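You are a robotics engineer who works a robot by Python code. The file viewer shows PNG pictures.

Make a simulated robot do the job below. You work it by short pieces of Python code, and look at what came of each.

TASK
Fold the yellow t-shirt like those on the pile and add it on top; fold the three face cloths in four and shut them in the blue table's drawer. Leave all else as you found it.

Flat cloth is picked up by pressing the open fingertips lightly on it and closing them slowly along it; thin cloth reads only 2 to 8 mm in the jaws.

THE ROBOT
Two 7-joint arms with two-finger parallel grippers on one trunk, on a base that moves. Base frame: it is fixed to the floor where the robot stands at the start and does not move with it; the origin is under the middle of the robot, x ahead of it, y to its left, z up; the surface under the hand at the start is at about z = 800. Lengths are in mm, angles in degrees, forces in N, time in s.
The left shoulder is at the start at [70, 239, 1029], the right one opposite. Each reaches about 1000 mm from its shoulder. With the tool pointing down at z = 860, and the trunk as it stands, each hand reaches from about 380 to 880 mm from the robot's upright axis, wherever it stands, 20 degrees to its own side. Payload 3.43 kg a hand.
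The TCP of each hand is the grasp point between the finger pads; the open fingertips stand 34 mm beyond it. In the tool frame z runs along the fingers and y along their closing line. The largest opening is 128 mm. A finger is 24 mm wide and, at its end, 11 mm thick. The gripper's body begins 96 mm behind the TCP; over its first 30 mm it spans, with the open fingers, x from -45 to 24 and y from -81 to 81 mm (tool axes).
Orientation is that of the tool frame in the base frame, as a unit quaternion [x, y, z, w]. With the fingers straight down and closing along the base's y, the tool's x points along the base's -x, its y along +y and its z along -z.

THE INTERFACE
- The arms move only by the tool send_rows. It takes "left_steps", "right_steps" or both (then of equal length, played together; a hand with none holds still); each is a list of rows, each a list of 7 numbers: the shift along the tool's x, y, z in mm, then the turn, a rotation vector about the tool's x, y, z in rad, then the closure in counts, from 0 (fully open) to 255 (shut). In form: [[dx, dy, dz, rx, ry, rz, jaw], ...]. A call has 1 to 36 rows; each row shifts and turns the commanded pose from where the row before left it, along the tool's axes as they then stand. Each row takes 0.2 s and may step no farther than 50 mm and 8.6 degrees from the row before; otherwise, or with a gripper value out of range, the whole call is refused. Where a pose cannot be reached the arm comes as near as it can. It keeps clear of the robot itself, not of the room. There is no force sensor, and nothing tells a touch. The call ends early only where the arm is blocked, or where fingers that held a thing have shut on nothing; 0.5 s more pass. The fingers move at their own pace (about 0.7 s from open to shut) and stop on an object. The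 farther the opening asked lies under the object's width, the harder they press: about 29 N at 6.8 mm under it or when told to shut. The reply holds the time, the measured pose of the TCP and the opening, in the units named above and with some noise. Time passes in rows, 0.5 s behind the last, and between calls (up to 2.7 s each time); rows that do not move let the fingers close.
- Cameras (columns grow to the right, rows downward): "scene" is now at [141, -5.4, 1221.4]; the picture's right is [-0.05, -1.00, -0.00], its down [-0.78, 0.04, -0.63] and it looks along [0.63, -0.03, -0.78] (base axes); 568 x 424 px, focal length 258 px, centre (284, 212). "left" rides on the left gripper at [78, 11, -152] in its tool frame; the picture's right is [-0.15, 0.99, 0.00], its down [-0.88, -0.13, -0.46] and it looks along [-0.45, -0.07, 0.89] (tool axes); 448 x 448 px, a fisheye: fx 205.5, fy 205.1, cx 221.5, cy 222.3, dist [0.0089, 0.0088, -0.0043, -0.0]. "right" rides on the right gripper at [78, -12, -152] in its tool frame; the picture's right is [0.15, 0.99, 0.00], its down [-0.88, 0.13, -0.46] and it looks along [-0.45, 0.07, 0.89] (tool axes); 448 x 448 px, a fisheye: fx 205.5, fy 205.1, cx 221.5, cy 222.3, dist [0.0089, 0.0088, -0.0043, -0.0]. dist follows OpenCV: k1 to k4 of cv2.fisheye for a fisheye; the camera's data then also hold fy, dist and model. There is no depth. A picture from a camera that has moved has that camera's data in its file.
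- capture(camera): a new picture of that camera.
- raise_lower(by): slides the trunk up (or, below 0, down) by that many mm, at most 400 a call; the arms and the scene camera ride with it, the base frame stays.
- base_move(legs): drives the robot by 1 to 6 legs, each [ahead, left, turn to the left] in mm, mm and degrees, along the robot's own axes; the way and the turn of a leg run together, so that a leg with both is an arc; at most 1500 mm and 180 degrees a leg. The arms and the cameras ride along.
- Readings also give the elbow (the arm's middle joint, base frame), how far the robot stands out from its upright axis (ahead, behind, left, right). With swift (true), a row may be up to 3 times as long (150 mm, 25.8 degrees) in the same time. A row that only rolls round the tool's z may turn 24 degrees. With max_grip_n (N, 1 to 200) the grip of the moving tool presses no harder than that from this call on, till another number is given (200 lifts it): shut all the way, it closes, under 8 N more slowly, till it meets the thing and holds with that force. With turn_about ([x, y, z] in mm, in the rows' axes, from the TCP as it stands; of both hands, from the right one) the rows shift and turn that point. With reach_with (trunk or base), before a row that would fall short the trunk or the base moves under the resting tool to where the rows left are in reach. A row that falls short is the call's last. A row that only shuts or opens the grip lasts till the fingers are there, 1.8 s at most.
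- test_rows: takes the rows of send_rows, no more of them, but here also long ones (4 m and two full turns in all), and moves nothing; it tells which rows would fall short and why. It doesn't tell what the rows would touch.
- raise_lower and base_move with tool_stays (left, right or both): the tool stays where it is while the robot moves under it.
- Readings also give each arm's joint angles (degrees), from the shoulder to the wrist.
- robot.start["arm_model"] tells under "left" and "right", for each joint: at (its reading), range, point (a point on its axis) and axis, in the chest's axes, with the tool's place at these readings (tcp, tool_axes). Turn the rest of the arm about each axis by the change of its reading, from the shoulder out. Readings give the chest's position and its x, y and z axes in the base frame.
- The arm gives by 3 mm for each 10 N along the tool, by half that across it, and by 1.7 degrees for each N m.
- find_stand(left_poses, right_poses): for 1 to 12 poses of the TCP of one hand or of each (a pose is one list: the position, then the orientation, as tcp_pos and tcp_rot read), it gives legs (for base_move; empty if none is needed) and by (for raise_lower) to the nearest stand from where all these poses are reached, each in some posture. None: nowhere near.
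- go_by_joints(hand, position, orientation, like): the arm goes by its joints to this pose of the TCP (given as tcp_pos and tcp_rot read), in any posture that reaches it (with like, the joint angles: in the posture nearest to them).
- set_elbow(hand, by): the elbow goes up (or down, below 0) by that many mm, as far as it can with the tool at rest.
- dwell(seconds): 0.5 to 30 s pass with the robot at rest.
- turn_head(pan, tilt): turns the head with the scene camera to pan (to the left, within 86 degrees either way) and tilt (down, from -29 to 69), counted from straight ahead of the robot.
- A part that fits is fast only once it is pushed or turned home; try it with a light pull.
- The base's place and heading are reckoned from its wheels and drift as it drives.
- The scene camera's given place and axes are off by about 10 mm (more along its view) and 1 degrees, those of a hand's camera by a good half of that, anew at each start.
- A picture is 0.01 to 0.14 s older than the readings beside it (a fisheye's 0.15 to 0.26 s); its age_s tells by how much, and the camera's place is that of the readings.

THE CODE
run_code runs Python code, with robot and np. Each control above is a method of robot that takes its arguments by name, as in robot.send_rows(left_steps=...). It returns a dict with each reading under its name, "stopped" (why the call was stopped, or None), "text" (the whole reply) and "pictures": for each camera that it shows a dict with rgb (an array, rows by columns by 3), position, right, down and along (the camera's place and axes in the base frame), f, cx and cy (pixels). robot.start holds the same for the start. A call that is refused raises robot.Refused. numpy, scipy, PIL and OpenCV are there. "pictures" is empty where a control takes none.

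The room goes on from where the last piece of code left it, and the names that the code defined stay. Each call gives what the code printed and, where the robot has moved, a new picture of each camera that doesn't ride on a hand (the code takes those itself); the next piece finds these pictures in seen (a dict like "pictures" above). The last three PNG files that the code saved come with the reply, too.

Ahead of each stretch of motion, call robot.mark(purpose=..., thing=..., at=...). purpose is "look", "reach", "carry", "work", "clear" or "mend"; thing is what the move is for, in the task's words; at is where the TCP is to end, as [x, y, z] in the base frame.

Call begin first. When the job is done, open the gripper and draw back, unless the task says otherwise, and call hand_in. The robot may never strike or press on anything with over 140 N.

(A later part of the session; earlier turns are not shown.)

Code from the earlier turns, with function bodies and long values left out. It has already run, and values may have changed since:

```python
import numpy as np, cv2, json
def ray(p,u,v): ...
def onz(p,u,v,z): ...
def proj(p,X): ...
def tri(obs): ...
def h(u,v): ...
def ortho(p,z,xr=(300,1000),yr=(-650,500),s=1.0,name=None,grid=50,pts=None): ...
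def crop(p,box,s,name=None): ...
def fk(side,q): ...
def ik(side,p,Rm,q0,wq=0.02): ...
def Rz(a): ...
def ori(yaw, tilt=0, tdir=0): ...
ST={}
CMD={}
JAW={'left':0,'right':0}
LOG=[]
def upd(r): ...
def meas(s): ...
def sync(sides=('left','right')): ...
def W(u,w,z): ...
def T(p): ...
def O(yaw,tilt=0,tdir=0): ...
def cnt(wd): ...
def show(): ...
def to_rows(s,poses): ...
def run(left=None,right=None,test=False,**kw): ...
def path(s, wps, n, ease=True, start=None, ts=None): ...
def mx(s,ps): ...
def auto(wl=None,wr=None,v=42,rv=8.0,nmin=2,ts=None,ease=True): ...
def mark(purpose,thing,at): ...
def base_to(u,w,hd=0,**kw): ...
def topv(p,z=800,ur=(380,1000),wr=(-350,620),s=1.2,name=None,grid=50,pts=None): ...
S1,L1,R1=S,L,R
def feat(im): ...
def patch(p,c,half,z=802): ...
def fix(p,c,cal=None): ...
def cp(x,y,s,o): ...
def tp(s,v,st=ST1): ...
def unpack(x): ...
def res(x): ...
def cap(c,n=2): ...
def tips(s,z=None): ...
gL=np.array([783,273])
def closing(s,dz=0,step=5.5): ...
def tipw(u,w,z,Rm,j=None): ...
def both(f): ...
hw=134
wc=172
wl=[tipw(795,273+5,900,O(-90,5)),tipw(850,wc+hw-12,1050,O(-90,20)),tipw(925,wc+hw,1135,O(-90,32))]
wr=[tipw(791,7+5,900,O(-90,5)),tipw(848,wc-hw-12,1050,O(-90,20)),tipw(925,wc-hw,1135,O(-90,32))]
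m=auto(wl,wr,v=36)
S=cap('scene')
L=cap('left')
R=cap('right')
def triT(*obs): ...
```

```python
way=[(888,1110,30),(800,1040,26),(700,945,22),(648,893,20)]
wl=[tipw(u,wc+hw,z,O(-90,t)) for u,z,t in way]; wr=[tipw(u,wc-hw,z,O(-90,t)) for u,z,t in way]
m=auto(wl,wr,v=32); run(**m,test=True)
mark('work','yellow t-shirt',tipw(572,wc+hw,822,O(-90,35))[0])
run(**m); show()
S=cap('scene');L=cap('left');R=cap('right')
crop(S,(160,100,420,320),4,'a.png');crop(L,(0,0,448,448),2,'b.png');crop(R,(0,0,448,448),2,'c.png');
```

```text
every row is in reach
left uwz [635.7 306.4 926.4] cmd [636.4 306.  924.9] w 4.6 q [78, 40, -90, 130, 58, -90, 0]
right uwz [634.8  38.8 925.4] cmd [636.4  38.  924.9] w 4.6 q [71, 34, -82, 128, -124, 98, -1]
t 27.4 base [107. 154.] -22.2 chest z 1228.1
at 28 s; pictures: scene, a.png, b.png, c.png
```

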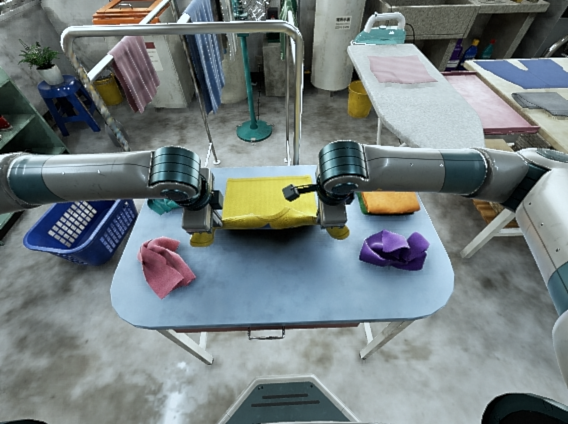

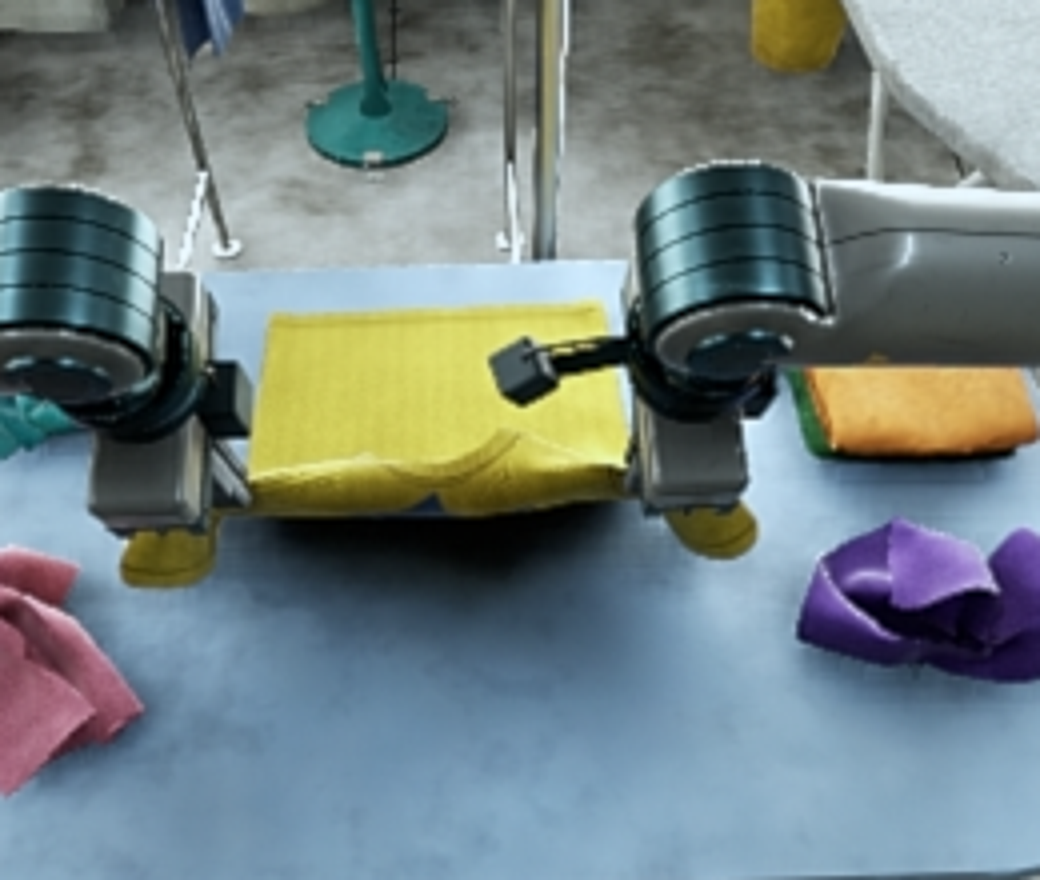

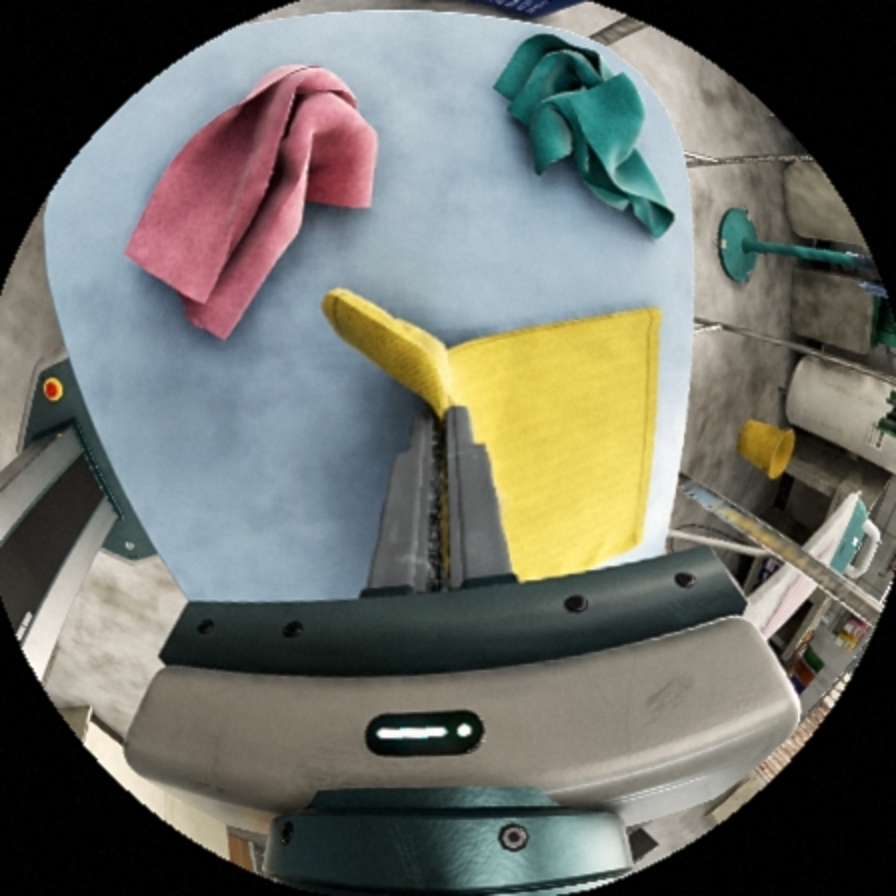

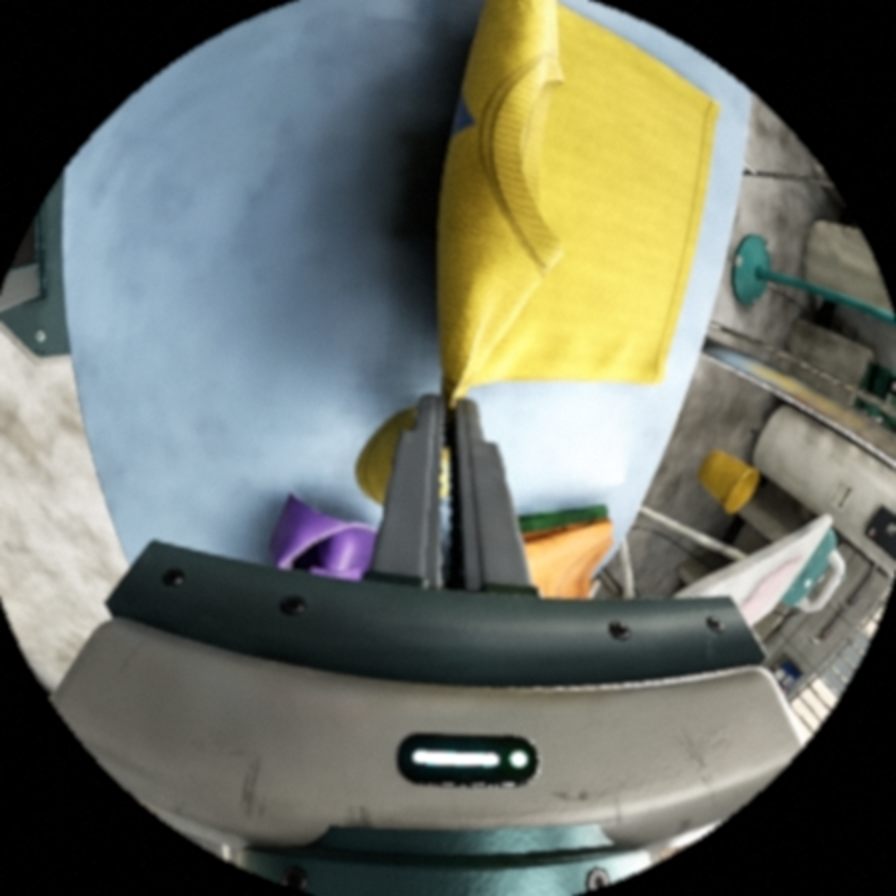

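```python
way=[(605,850,20),(570,816,20)]
wl=[tipw(u,wc+hw,z,O(-90,t)) for u,z,t in way]; wr=[tipw(u,wc-hw,z,O(-90,t)) for u,z,t in way]
m=auto(wl,wr,v=25)
for s,w_ in(('left',wc+hw),('right',wc-hw)):
    m[s]+=[tipw(567,w_,819,O(-90,20),cnt(22)),tipw(560,w_,826,O(-90,20),cnt(44)),tipw(550,w_,845,O(-90,20),cnt(50))]
run(**m); 
mark('clear','yellow t-shirt',W(545,400,960))
m=auto([tipw(535,315,885,O(-85,16)),tipw(540,420,935,O(-45,0),cnt(44))],[tipw(535,30,885,O(-85,16)),tipw(640,-20,960,O(-45,0),cnt(44))])
run(**m); show()
S=cap('scene');L=cap('left');R=cap('right')
topv(S,805,name='a.png');topv(L,805,name='b.png');topv(R,805,name='c.png');
print(T(onz(fix(L1,'left'),*h(275,57),280)),T(onz(fix(L1,'left'),*h(378,37),280)))
```

```text
left uwz [530.9 311.  903.9] cmd [540. 420. 969.] w 50.4 q [73, 40, -92, 144, 54, -97, 16]
right uwz [525.2  32.4 911.4] cmd [640. -20. 994.] w 50.2 q [72, 34, -89, 143, -124, 102, 12]
t 31.9 base [107. 154.] -22.2 chest z 1228.2
[ 43.06971618  25.98574648 280.        ] [ 68.35041252 274.88817086 280.        ]
at 32 s; pictures: scene, a.png, b.png, c.png
```

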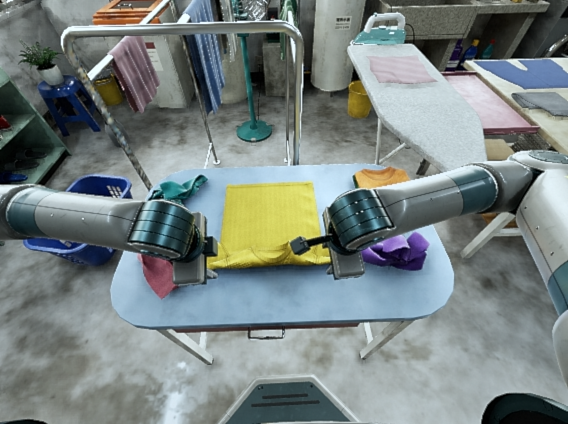

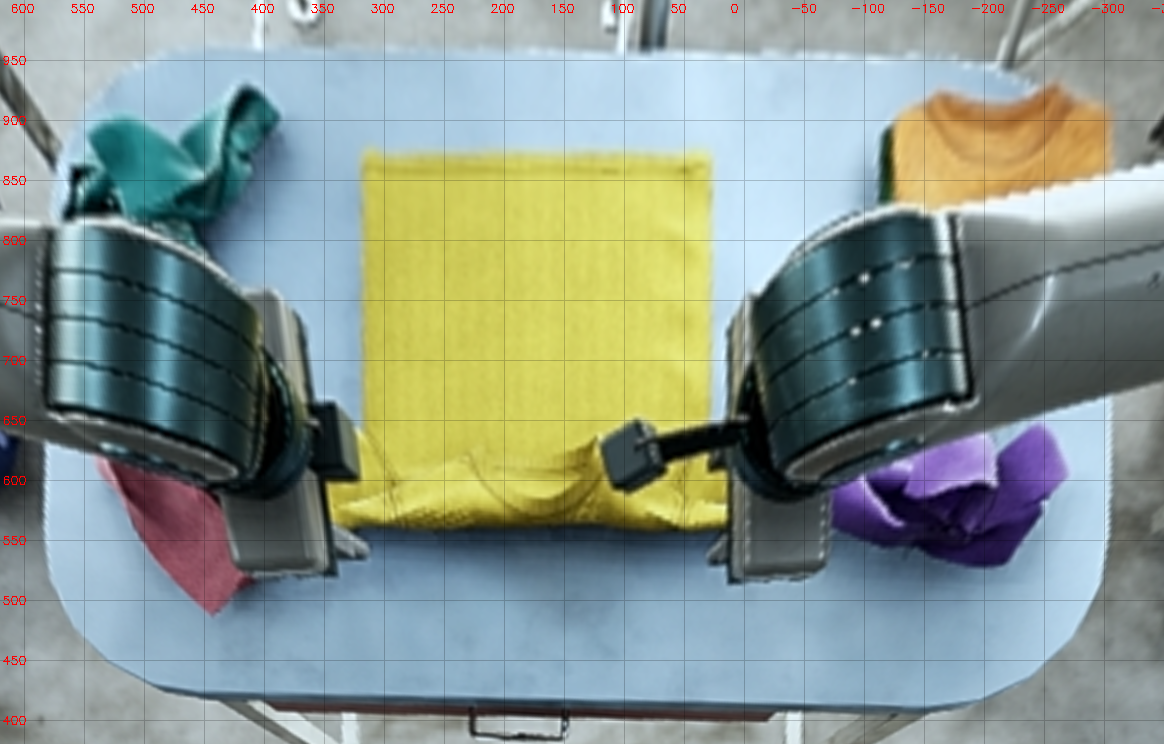

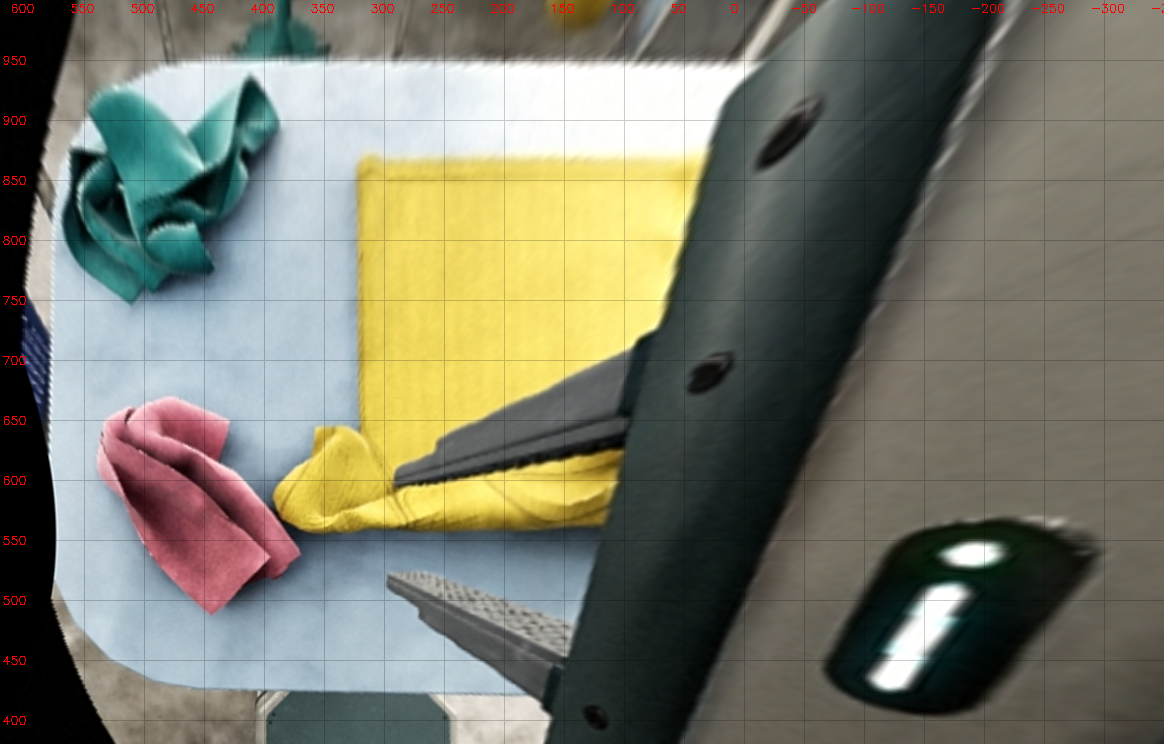

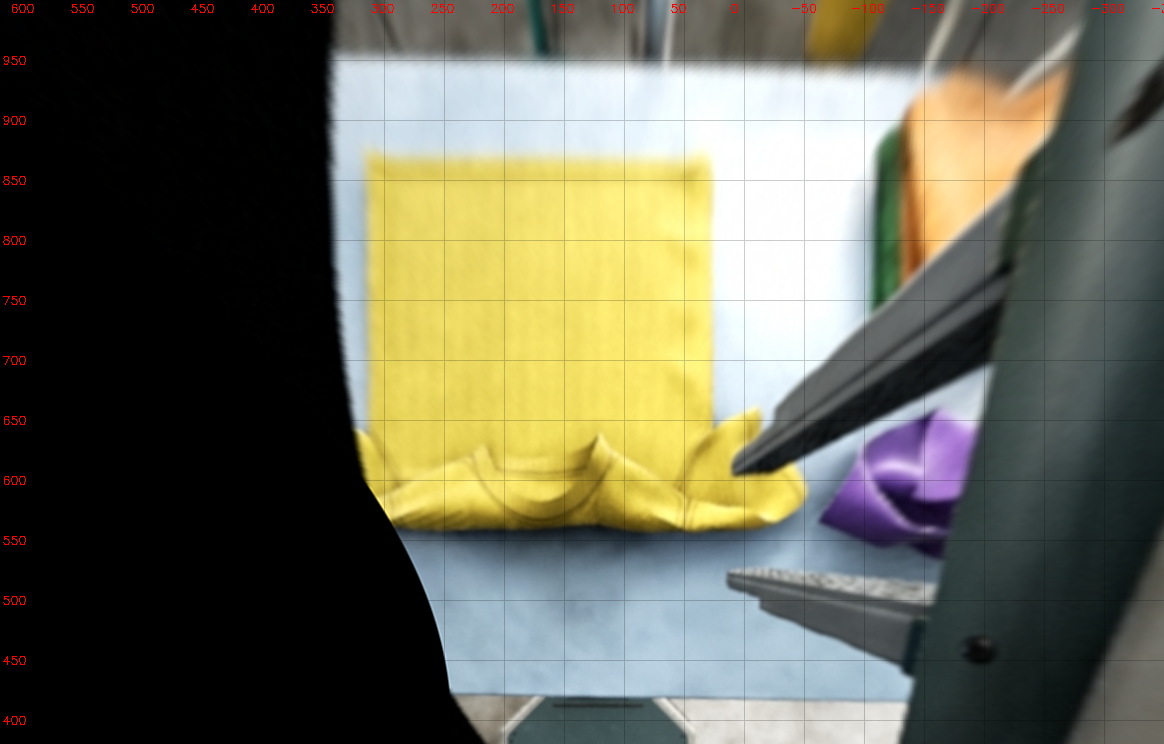

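```python
print(LOG[-1]); sync(); JAW.update(left=cnt(50),right=cnt(50))
S=cap('scene',6);L=cap('left',3);R=cap('right',3)
crop(S,(195,215,345,290),7,'a.png');crop(L,(150,80,350,310),4.5,'b.png');crop(R,(150,0,370,280),4,'c.png');
```

```text
clock: 31.9
left_tcp_pos: [608.8, 89.5, 903.9]
left_tcp_rot: [0.804, 0.575, 0.083, 0.128]
left_width: 50.4
left_joint angles: [72.6, 40.1, -92.0, 144.3, 54.1, -97.3, 15.6]
left_elbow: [712.0, 407.0, 1123.0]
left hand out of reach, approached as far as the arm can: row 2 (row 2: joint 4 at its end (1 is at the shoulder); short by 10.0 mm and 1.0 degrees)
right_tcp_pos: [499.1, -166.7, 911.4]
right_tcp_rot: [0.802, 0.579, 0.077, 0.126]
right_width: 50.2
right_joint angles: [71.6, 33.5, -89.4, 143.2, -123.5, 101.8, 12.1]
right_elbow: [380.0, -472.0, 1110.0]
left joints allow a turn about the tool's z of: [220.0, -170.0]
right joints allow a turn about the tool's z of: [170.0, -220.0]
trunk travel left (down, up): [-709.0, 231.0]
robot x, y, heading: [156.8, 102.7, -22.2]
stands out: [510.0, 300.0, 560.0, 520.0]
chest position: [158.8, 103.1, 1228.2]
chest axes: [[0.9264, -0.3766, -0.0037], [0.3766, 0.9264, -0.0002], [0.0035, -0.0012, 1.0]]
head pan, tilt: [-3.1, 50.9]
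at 32 s; pictures: a.png, b.png, c.png
```

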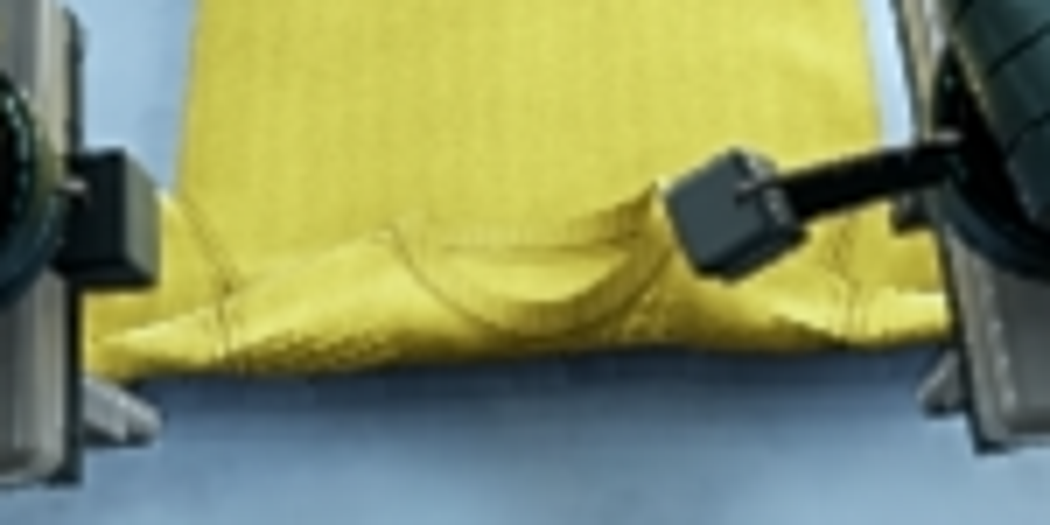

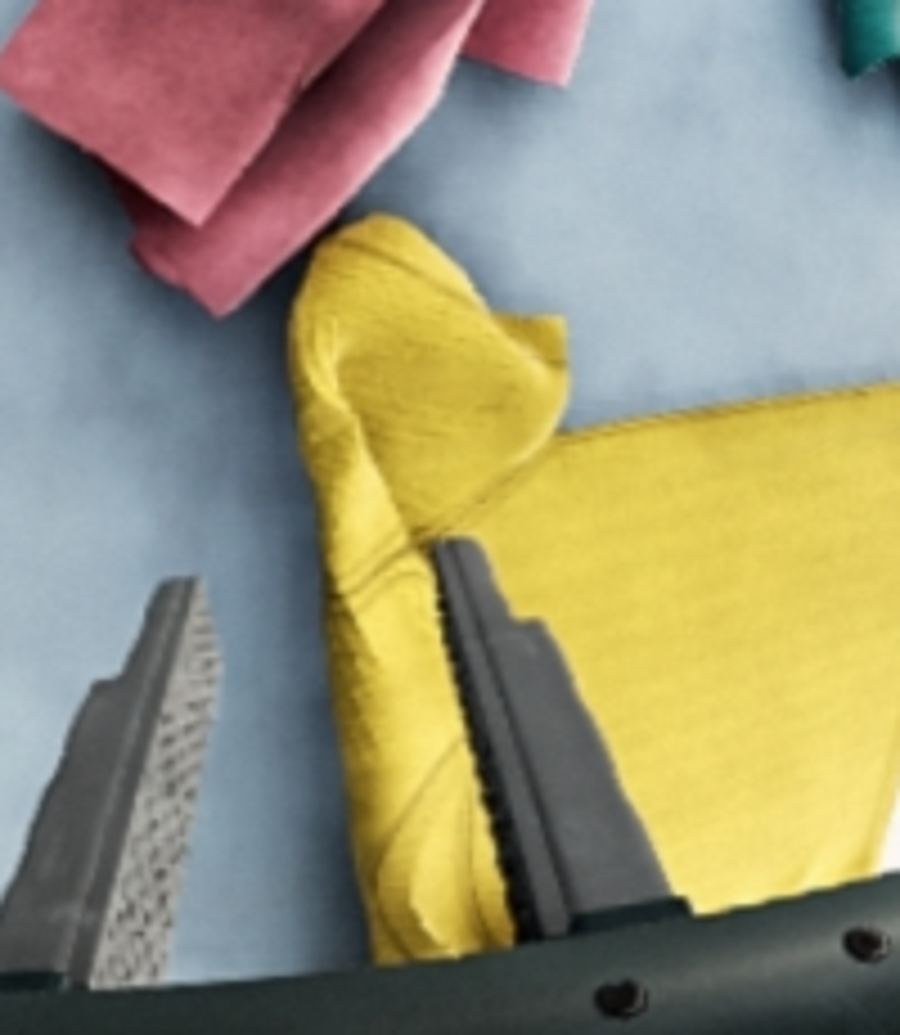

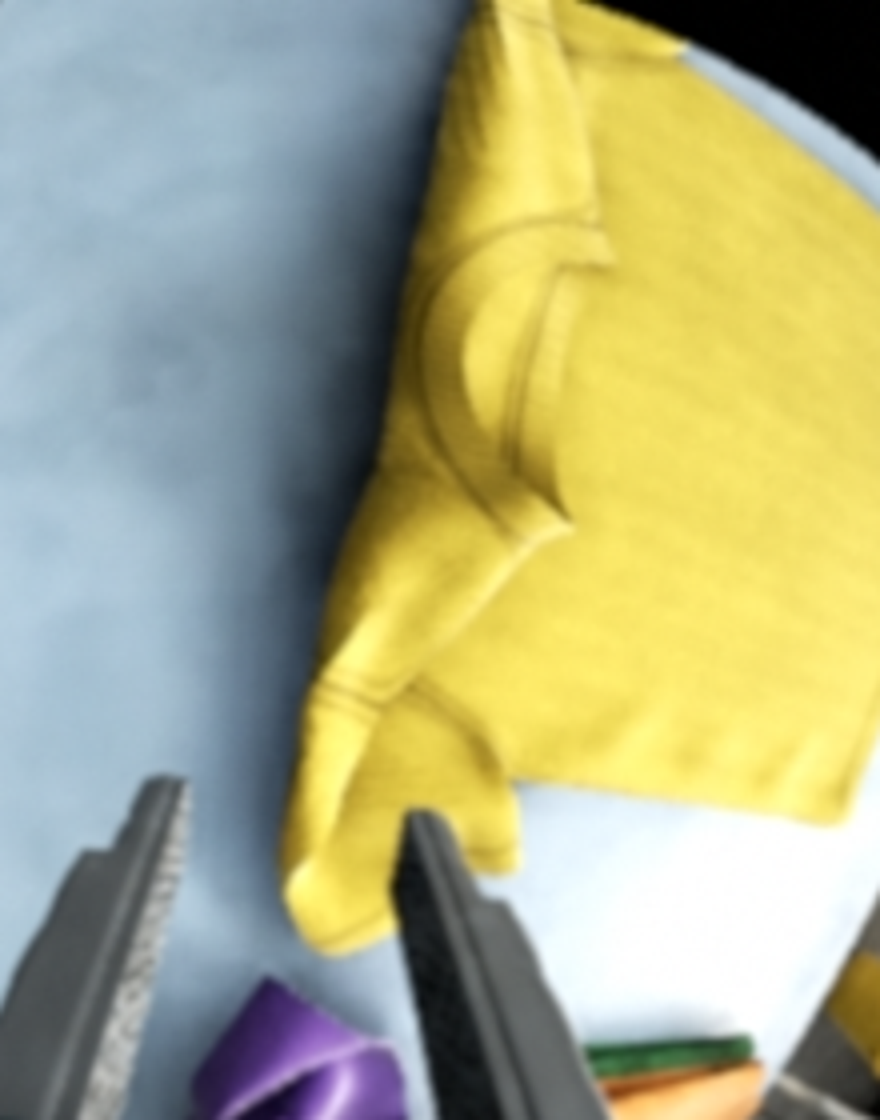

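```python
s_=lambda x,y:(S,cp(x,y,7,(195,215))); l_=lambda x,y:(L,cp(x,y,4.5,(150,80))); r_=lambda x,y:(R,cp(x,y,4,(150,0)))
print('neckR',triT(s_(660,182),r_(570,526)),'neckL',triT(s_(415,208),r_(613,264)))
print('seam R',triT(s_(852,305),r_(390,698)),'seam L',triT(s_(228,290),l_(420,538)))
print('neck front mid',triT(s_(535,305),r_(463,355)))
def run(left=None,right=None,test=False,**kw):
    D={s:list(v) for s,v in(('left',left),('right',right)) if v is not None}
    n=max(len(v) for v in D.values())
    for v in D.values(): v+= [v[-1]]*(n-len(v))
    if test:
        idx=np.unique(np.linspace(0,n-1,min(n,36)).round().astype(int))
        r=robot.test_rows(**{s+'_steps':to_rows(s,[v[i] for i in idx]) for s,v in D.items()})
        ok='every row is in reach' in r['text']
        if not ok: print(r['text'])
        return ok
    for i in range(0,n,36):
        r=upd(robot.send_rows(**{s+'_steps':to_rows(s,v[i:i+36]) for s,v in D.items()},**kw)); LOG.append(r['text'])
        for s,v in D.items():
            p,Rm,j=v[min(i+36,n)-1]; CMD[s]=(p,Rm); JAW[s]=j
        if r.get('stopped') or 'out of reach' in r['text'] or max(np.linalg.norm(meas(s)[0]-CMD[s][0]) for s in D)>12:
            print(r['text']); sync(D.keys()); raise RuntimeError('move ended early')
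    return r
def go(m,**kw):
    if not run(**m,test=True): raise RuntimeError('not in reach')
    return run(**m,**kw)
```

```text
neckR (array([637., 121., 804.]), [0.4, 0.4]) neckL (array([638., 222., 793.]), [0.0, 0.0])
seam R (array([599.,  44., 772.]), [4.2, 4.2]) seam L (array([594., 293., 804.]), [2.6, 2.6])
neck front mid (array([603., 174., 767.]), [1.4, 1.4])
at 32 s; pictures: none, as the robot has not moved
```

```python
mark('mend','yellow t-shirt',W(638,170,838))
m=auto([(W(560,350,935),O(-60,5),None),(W(600,420,960),O(0),cnt(44))],[(W(590,95,925),O(-45,5),cnt(100)),(W(636,170,880),O(0),0)])
m['right']+=path('right',[(W(638,170,838),None,None)],4,start=m['right'][-1])
go(m); show()
R=cap('right');crop(R,(100,80,360,320),4,'a.png')
go({'right':path('right',[(W(540,170,838),None,None),(W(490,170,846),None,None)],12)}); show()
S=cap('scene');L=cap('left');R=cap('right')
topv(R,803,(420,800),(-100,450),2,'b.png');topv(L,803,(420,800),(-100,450),2,'c.png');
```

```text
left uwz [600.1 419.2 959. ] cmd [600. 420. 960.] w 44.5 q [75, 54, -76, 124, 83, -96, 69]
right uwz [637.7 170.5 838.6] cmd [638. 170. 838.] w 127.4 q [76, 14, -96, 100, -105, 84, -93]
t 36.8 base [107. 154.] -22.2 chest z 1228.4
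left uwz [600.1 419.2 958.9] cmd [600. 420. 960.] w 44.5 q [75, 54, -76, 124, 83, -96, 69]
right uwz [489.8 170.  846.2] cmd [490. 170. 846.] w 127.2 q [73, 14, -98, 124, -111, 89, -69]
t 39.6 base [107. 154.] -22.2 chest z 1228.4
at 41 s; pictures: scene, a.png, b.png, c.png
```

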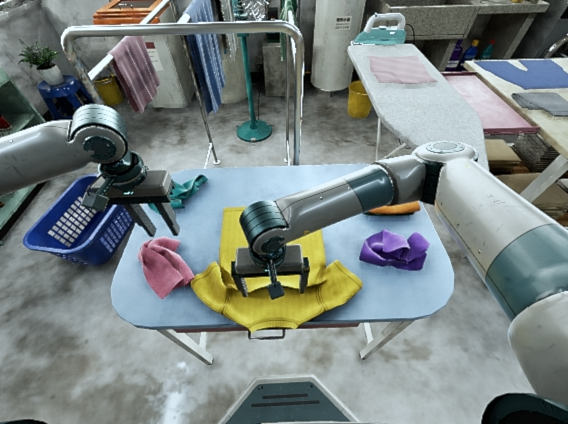

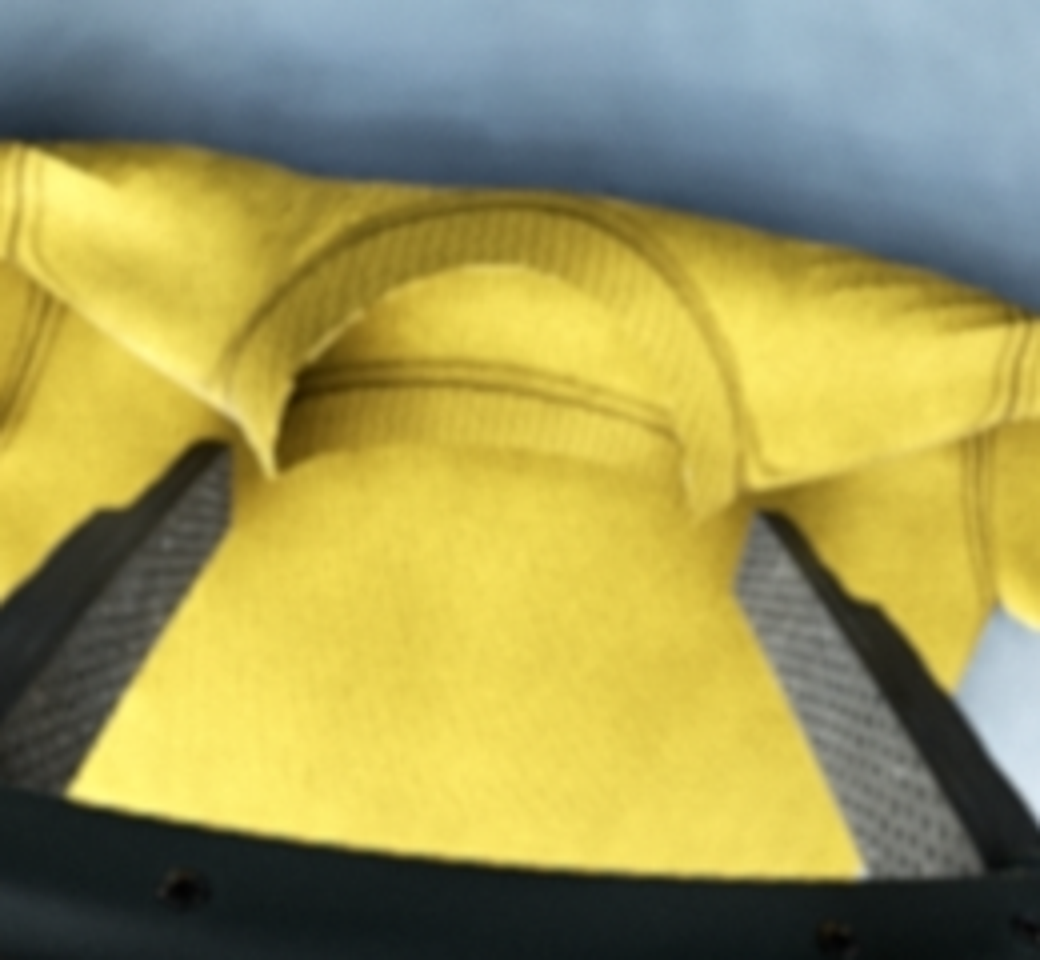

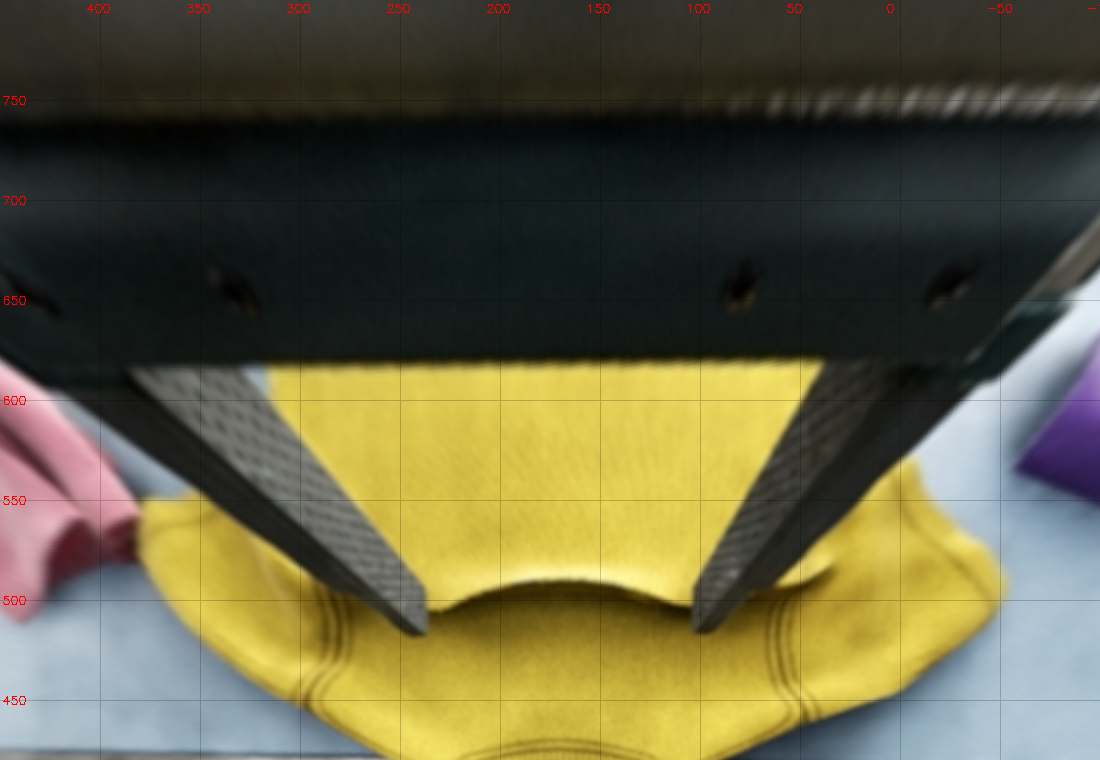

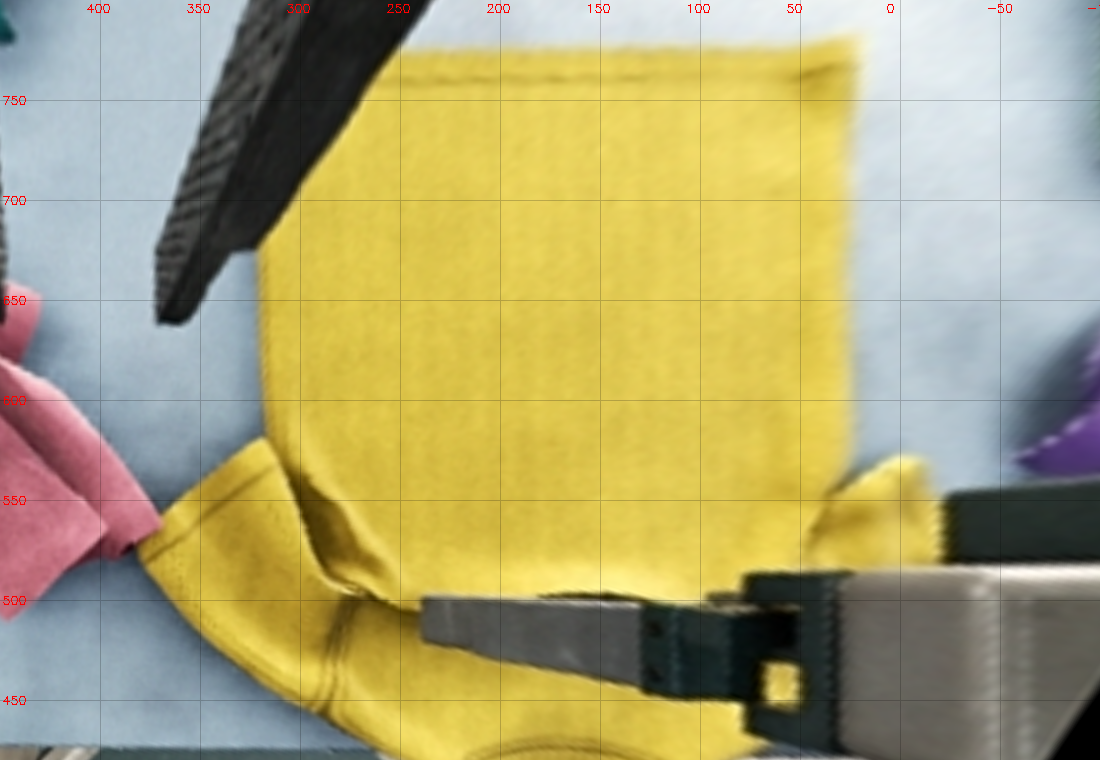

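```python
mark('mend','yellow t-shirt',W(750,170,838))
m=auto(None,[(W(495,170,880),None,None),(W(620,170,905),None,None),(W(748,170,870),None,None)])
go(m); show()
S=cap('scene',3);L=cap('left');R=cap('right')
topv(S,803,(360,850),(-100,450),2,'a.png');topv(R,803,(360,850),(-100,450),2,'b.png');topv(L,803,(360,850),(-100,450),2,'c.png');
```

```text
left uwz [600.  419.2 959. ] cmd [600. 420. 960.] w 44.5 q [75, 54, -76, 124, 83, -96, 69]
right uwz [747.9 171.1 870.5] cmd [748. 170. 870.] w 127.2 q [79, 10, -92, 79, -100, 84, -111]
t 43.6 base [107. 154.] -22.2 chest z 1228.4
at 44 s; pictures: scene, a.png, b.png, c.png
```

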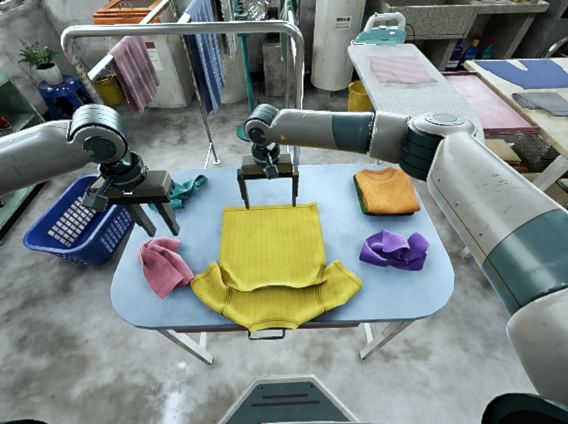

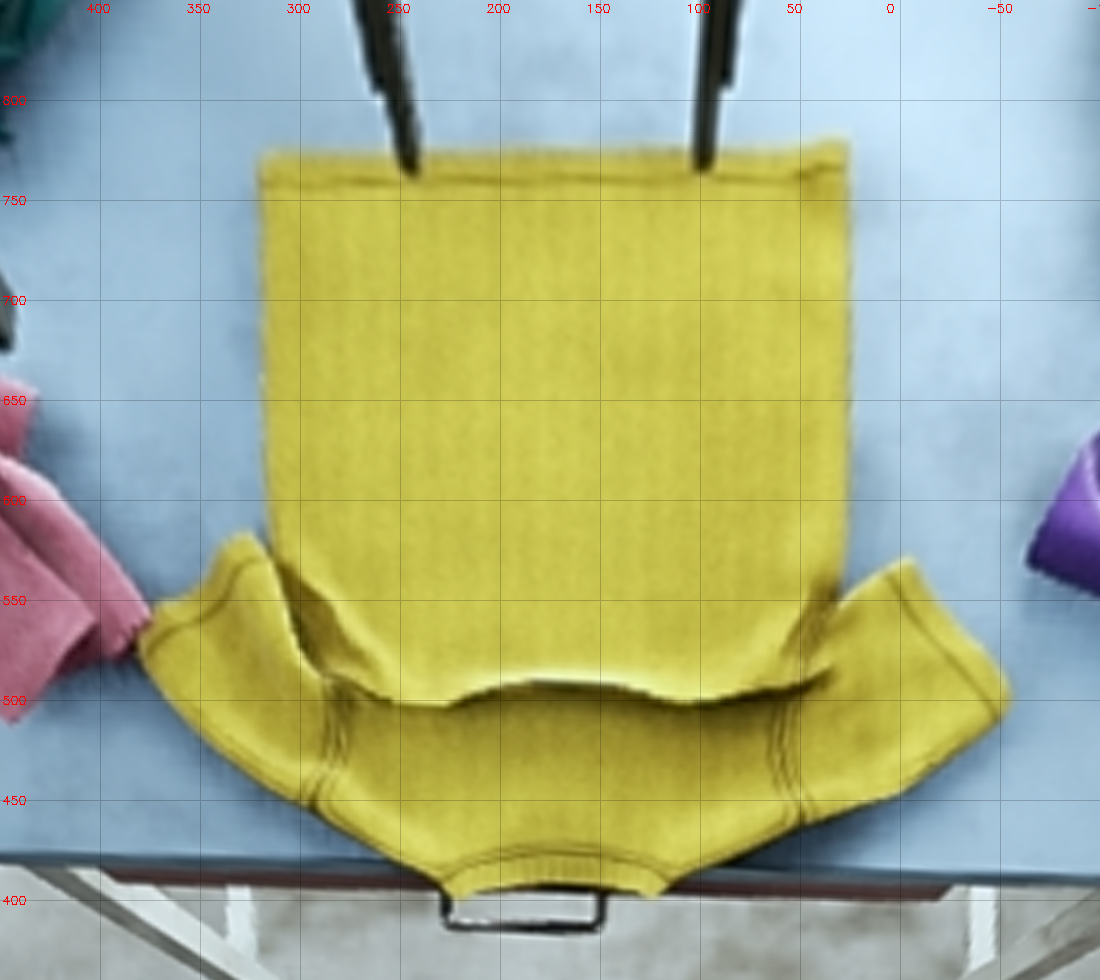

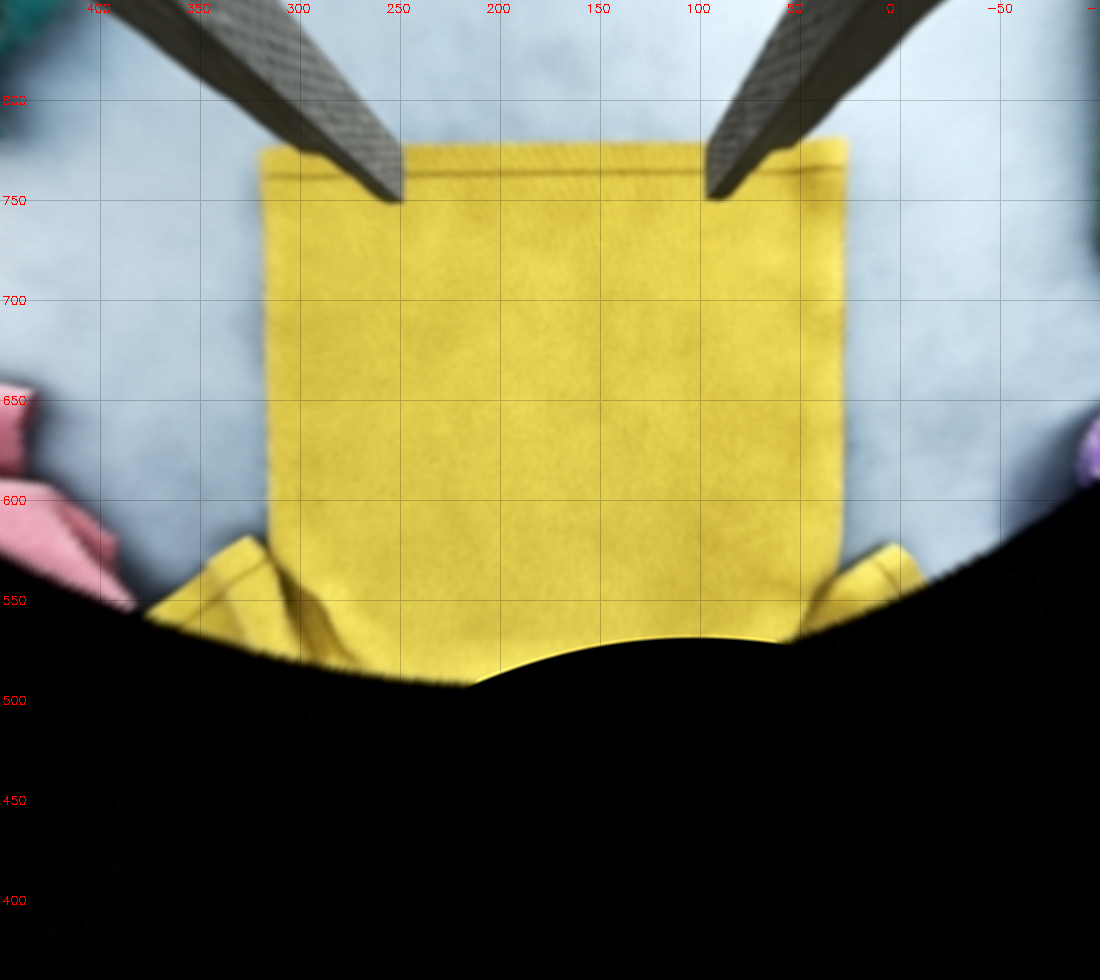

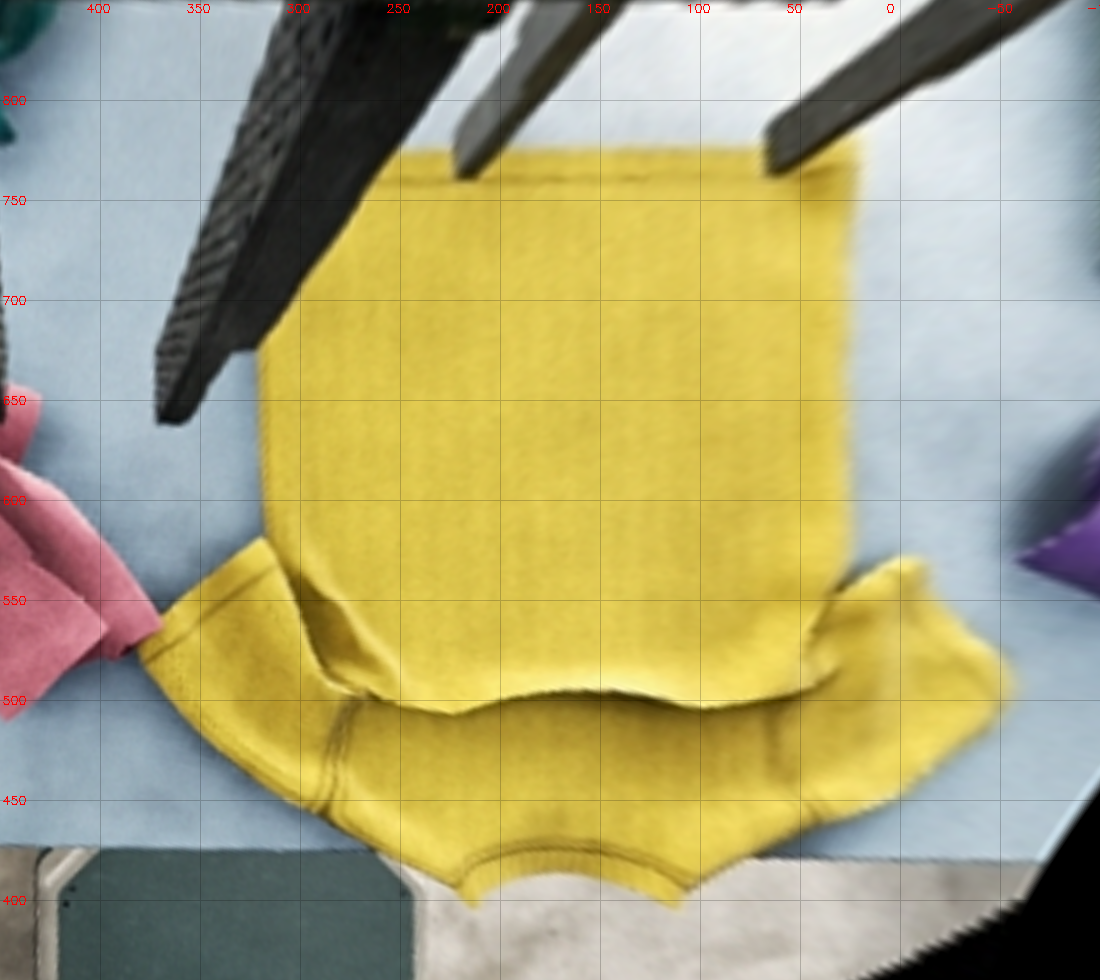

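```python
mark('mend','yellow t-shirt',W(808,156,838))
a=path('right',[(W(750,170,837),None,None)],3)
a+=path('right',[(W(808,156,837),None,None)],7,start=a[-1])
a+=path('right',[(W(808,160,872),None,None)],3,start=a[-1])
go({'right':a}); show()
S=cap('scene',3);L=cap('left');R=cap('right')
topv(S,803,(380,870),(-100,450),2,'a.png');topv(L,803,(380,870),(-100,450),2,'c.png');
```

```text
left uwz [600.  419.3 958.9] cmd [600. 420. 960.] w 44.5 q [75, 54, -76, 124, 83, -96, 69]
right uwz [807.8 160.8 872.2] cmd [808. 160. 872.] w 127.2 q [80, 7, -91, 64, -98, 83, -123]
t 46.6 base [107. 154.] -22.2 chest z 1228.4
at 47 s; pictures: scene, a.png, c.png
```

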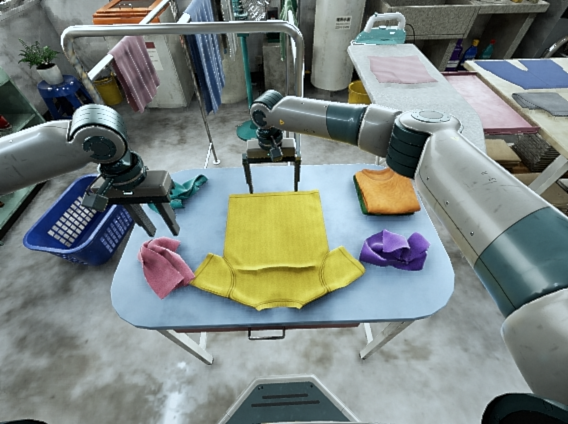

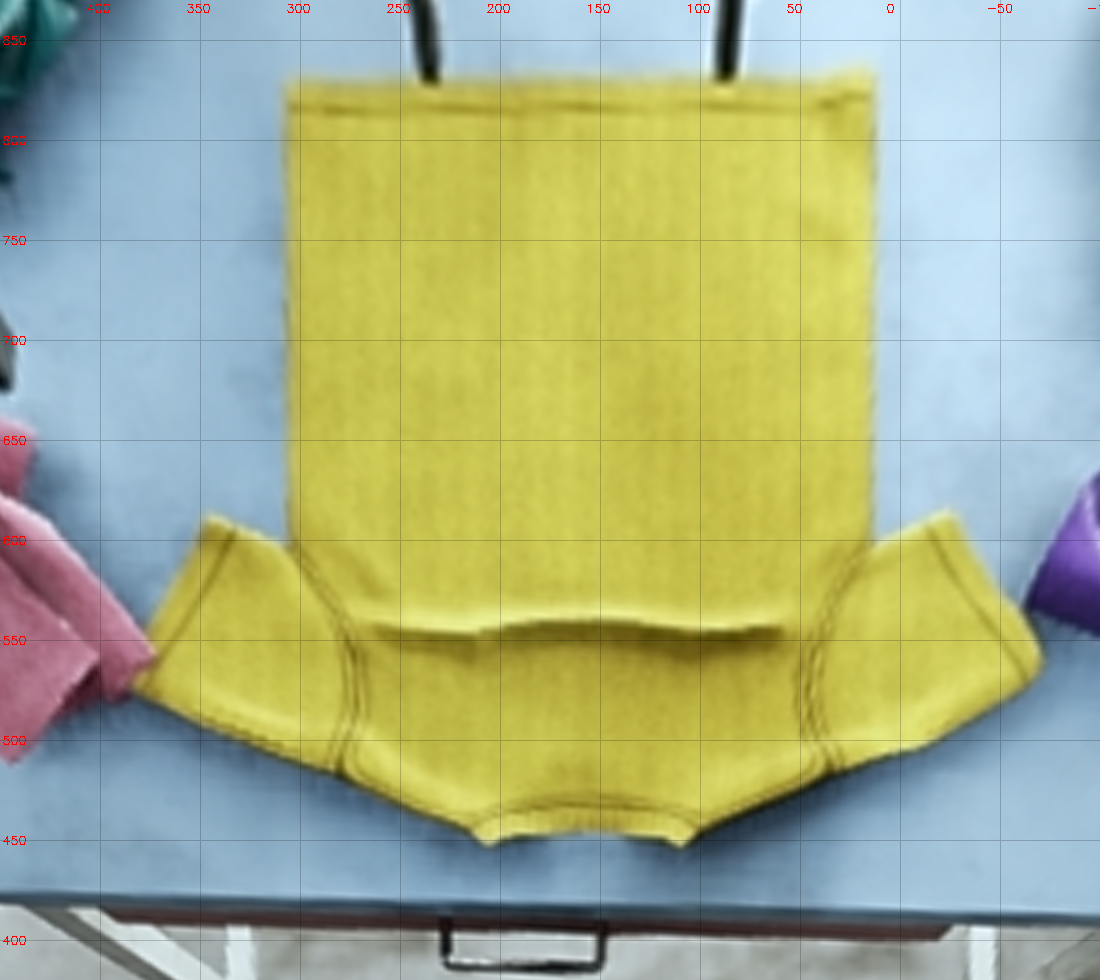

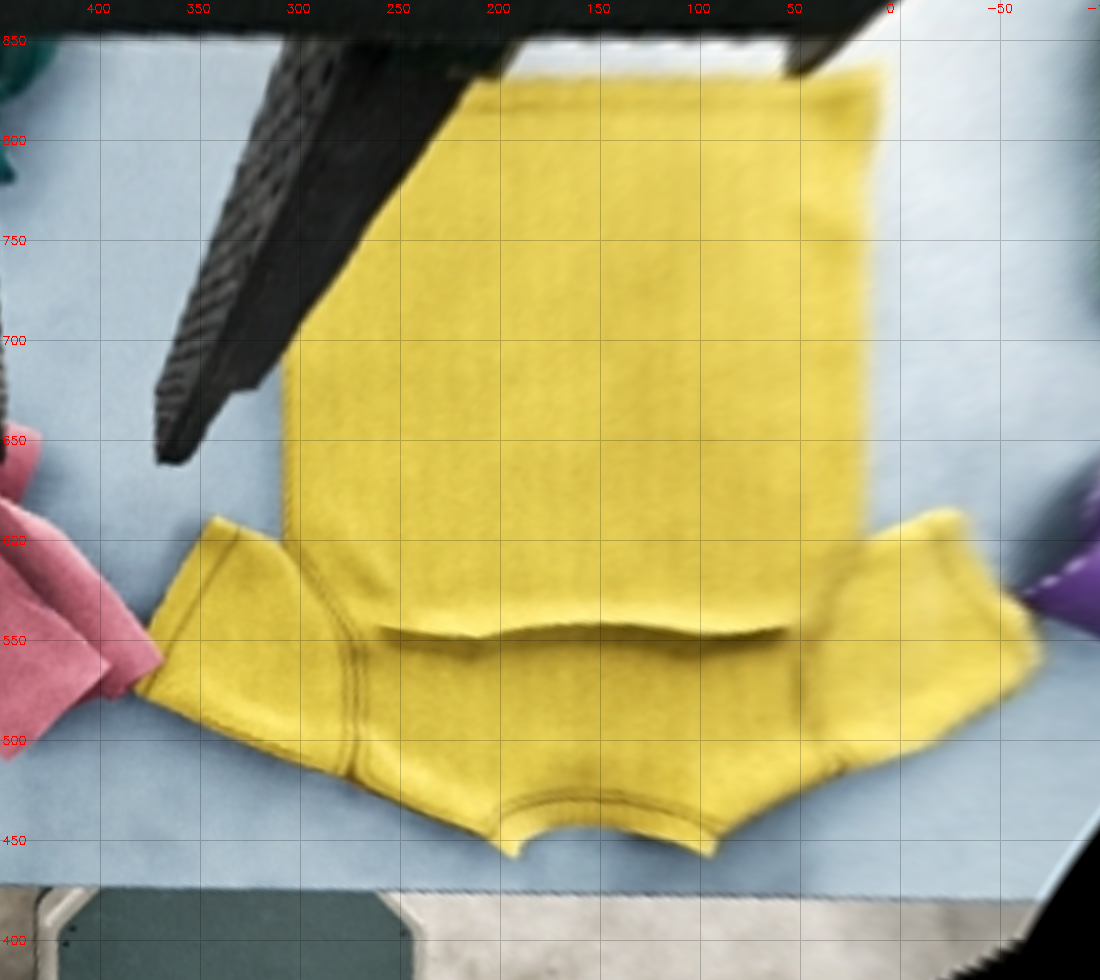

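```python
mark('reach','yellow t-shirt',W(570,341,870))
base_to(160,157); show()
OP=34
m=auto([(W(590,350,915),O(0),cnt(OP)),(W(570,341,875),None,None)],[(W(835,240,885),O(0),cnt(OP)),(W(816,285,870),None,None)])
go(m); show(); print(ST['left_elbow'],T(ST['left_elbow']),T(ST['right_elbow']))
L=cap('left');R=cap('right')
topv(L,804,(440,690),(180,460),3.5,'a.png',pts=tips('left'));topv(R,804,(660,890),(130,410),3.5,'b.png',pts=tips('right'));
```

```text
left uwz [652.4 425.  958.9] cmd [652.4 425.  958.9] w 44.5 q [75, 54, -76, 124, 83, -96, 69]
right uwz [861.6 167.7 872.2] cmd [861.6 167.7 872.2] w 127.2 q [80, 7, -91, 64, -98, 83, -123]
t 48.5 base [155. 156.] -22.0 chest z 1228.4
left uwz [570.1 341.  875.5] cmd [570. 341. 875.] w 33.9 q [65, 44, -82, 135, 70, -95, 89]
right uwz [816.4 284.5 870.8] cmd [816. 285. 870.] w 34.4 q [80, -5, -92, 59, -99, 84, -114]
t 50.2 base [155. 156.] -22.0 chest z 1228.4
[741.0, 428.0, 1094.0] [ 526.71161425  674.41817548 1094.        ] [ 644.02425137   -8.3524633  1151.        ]
at 50 s; pictures: scene, a.png, b.png
```

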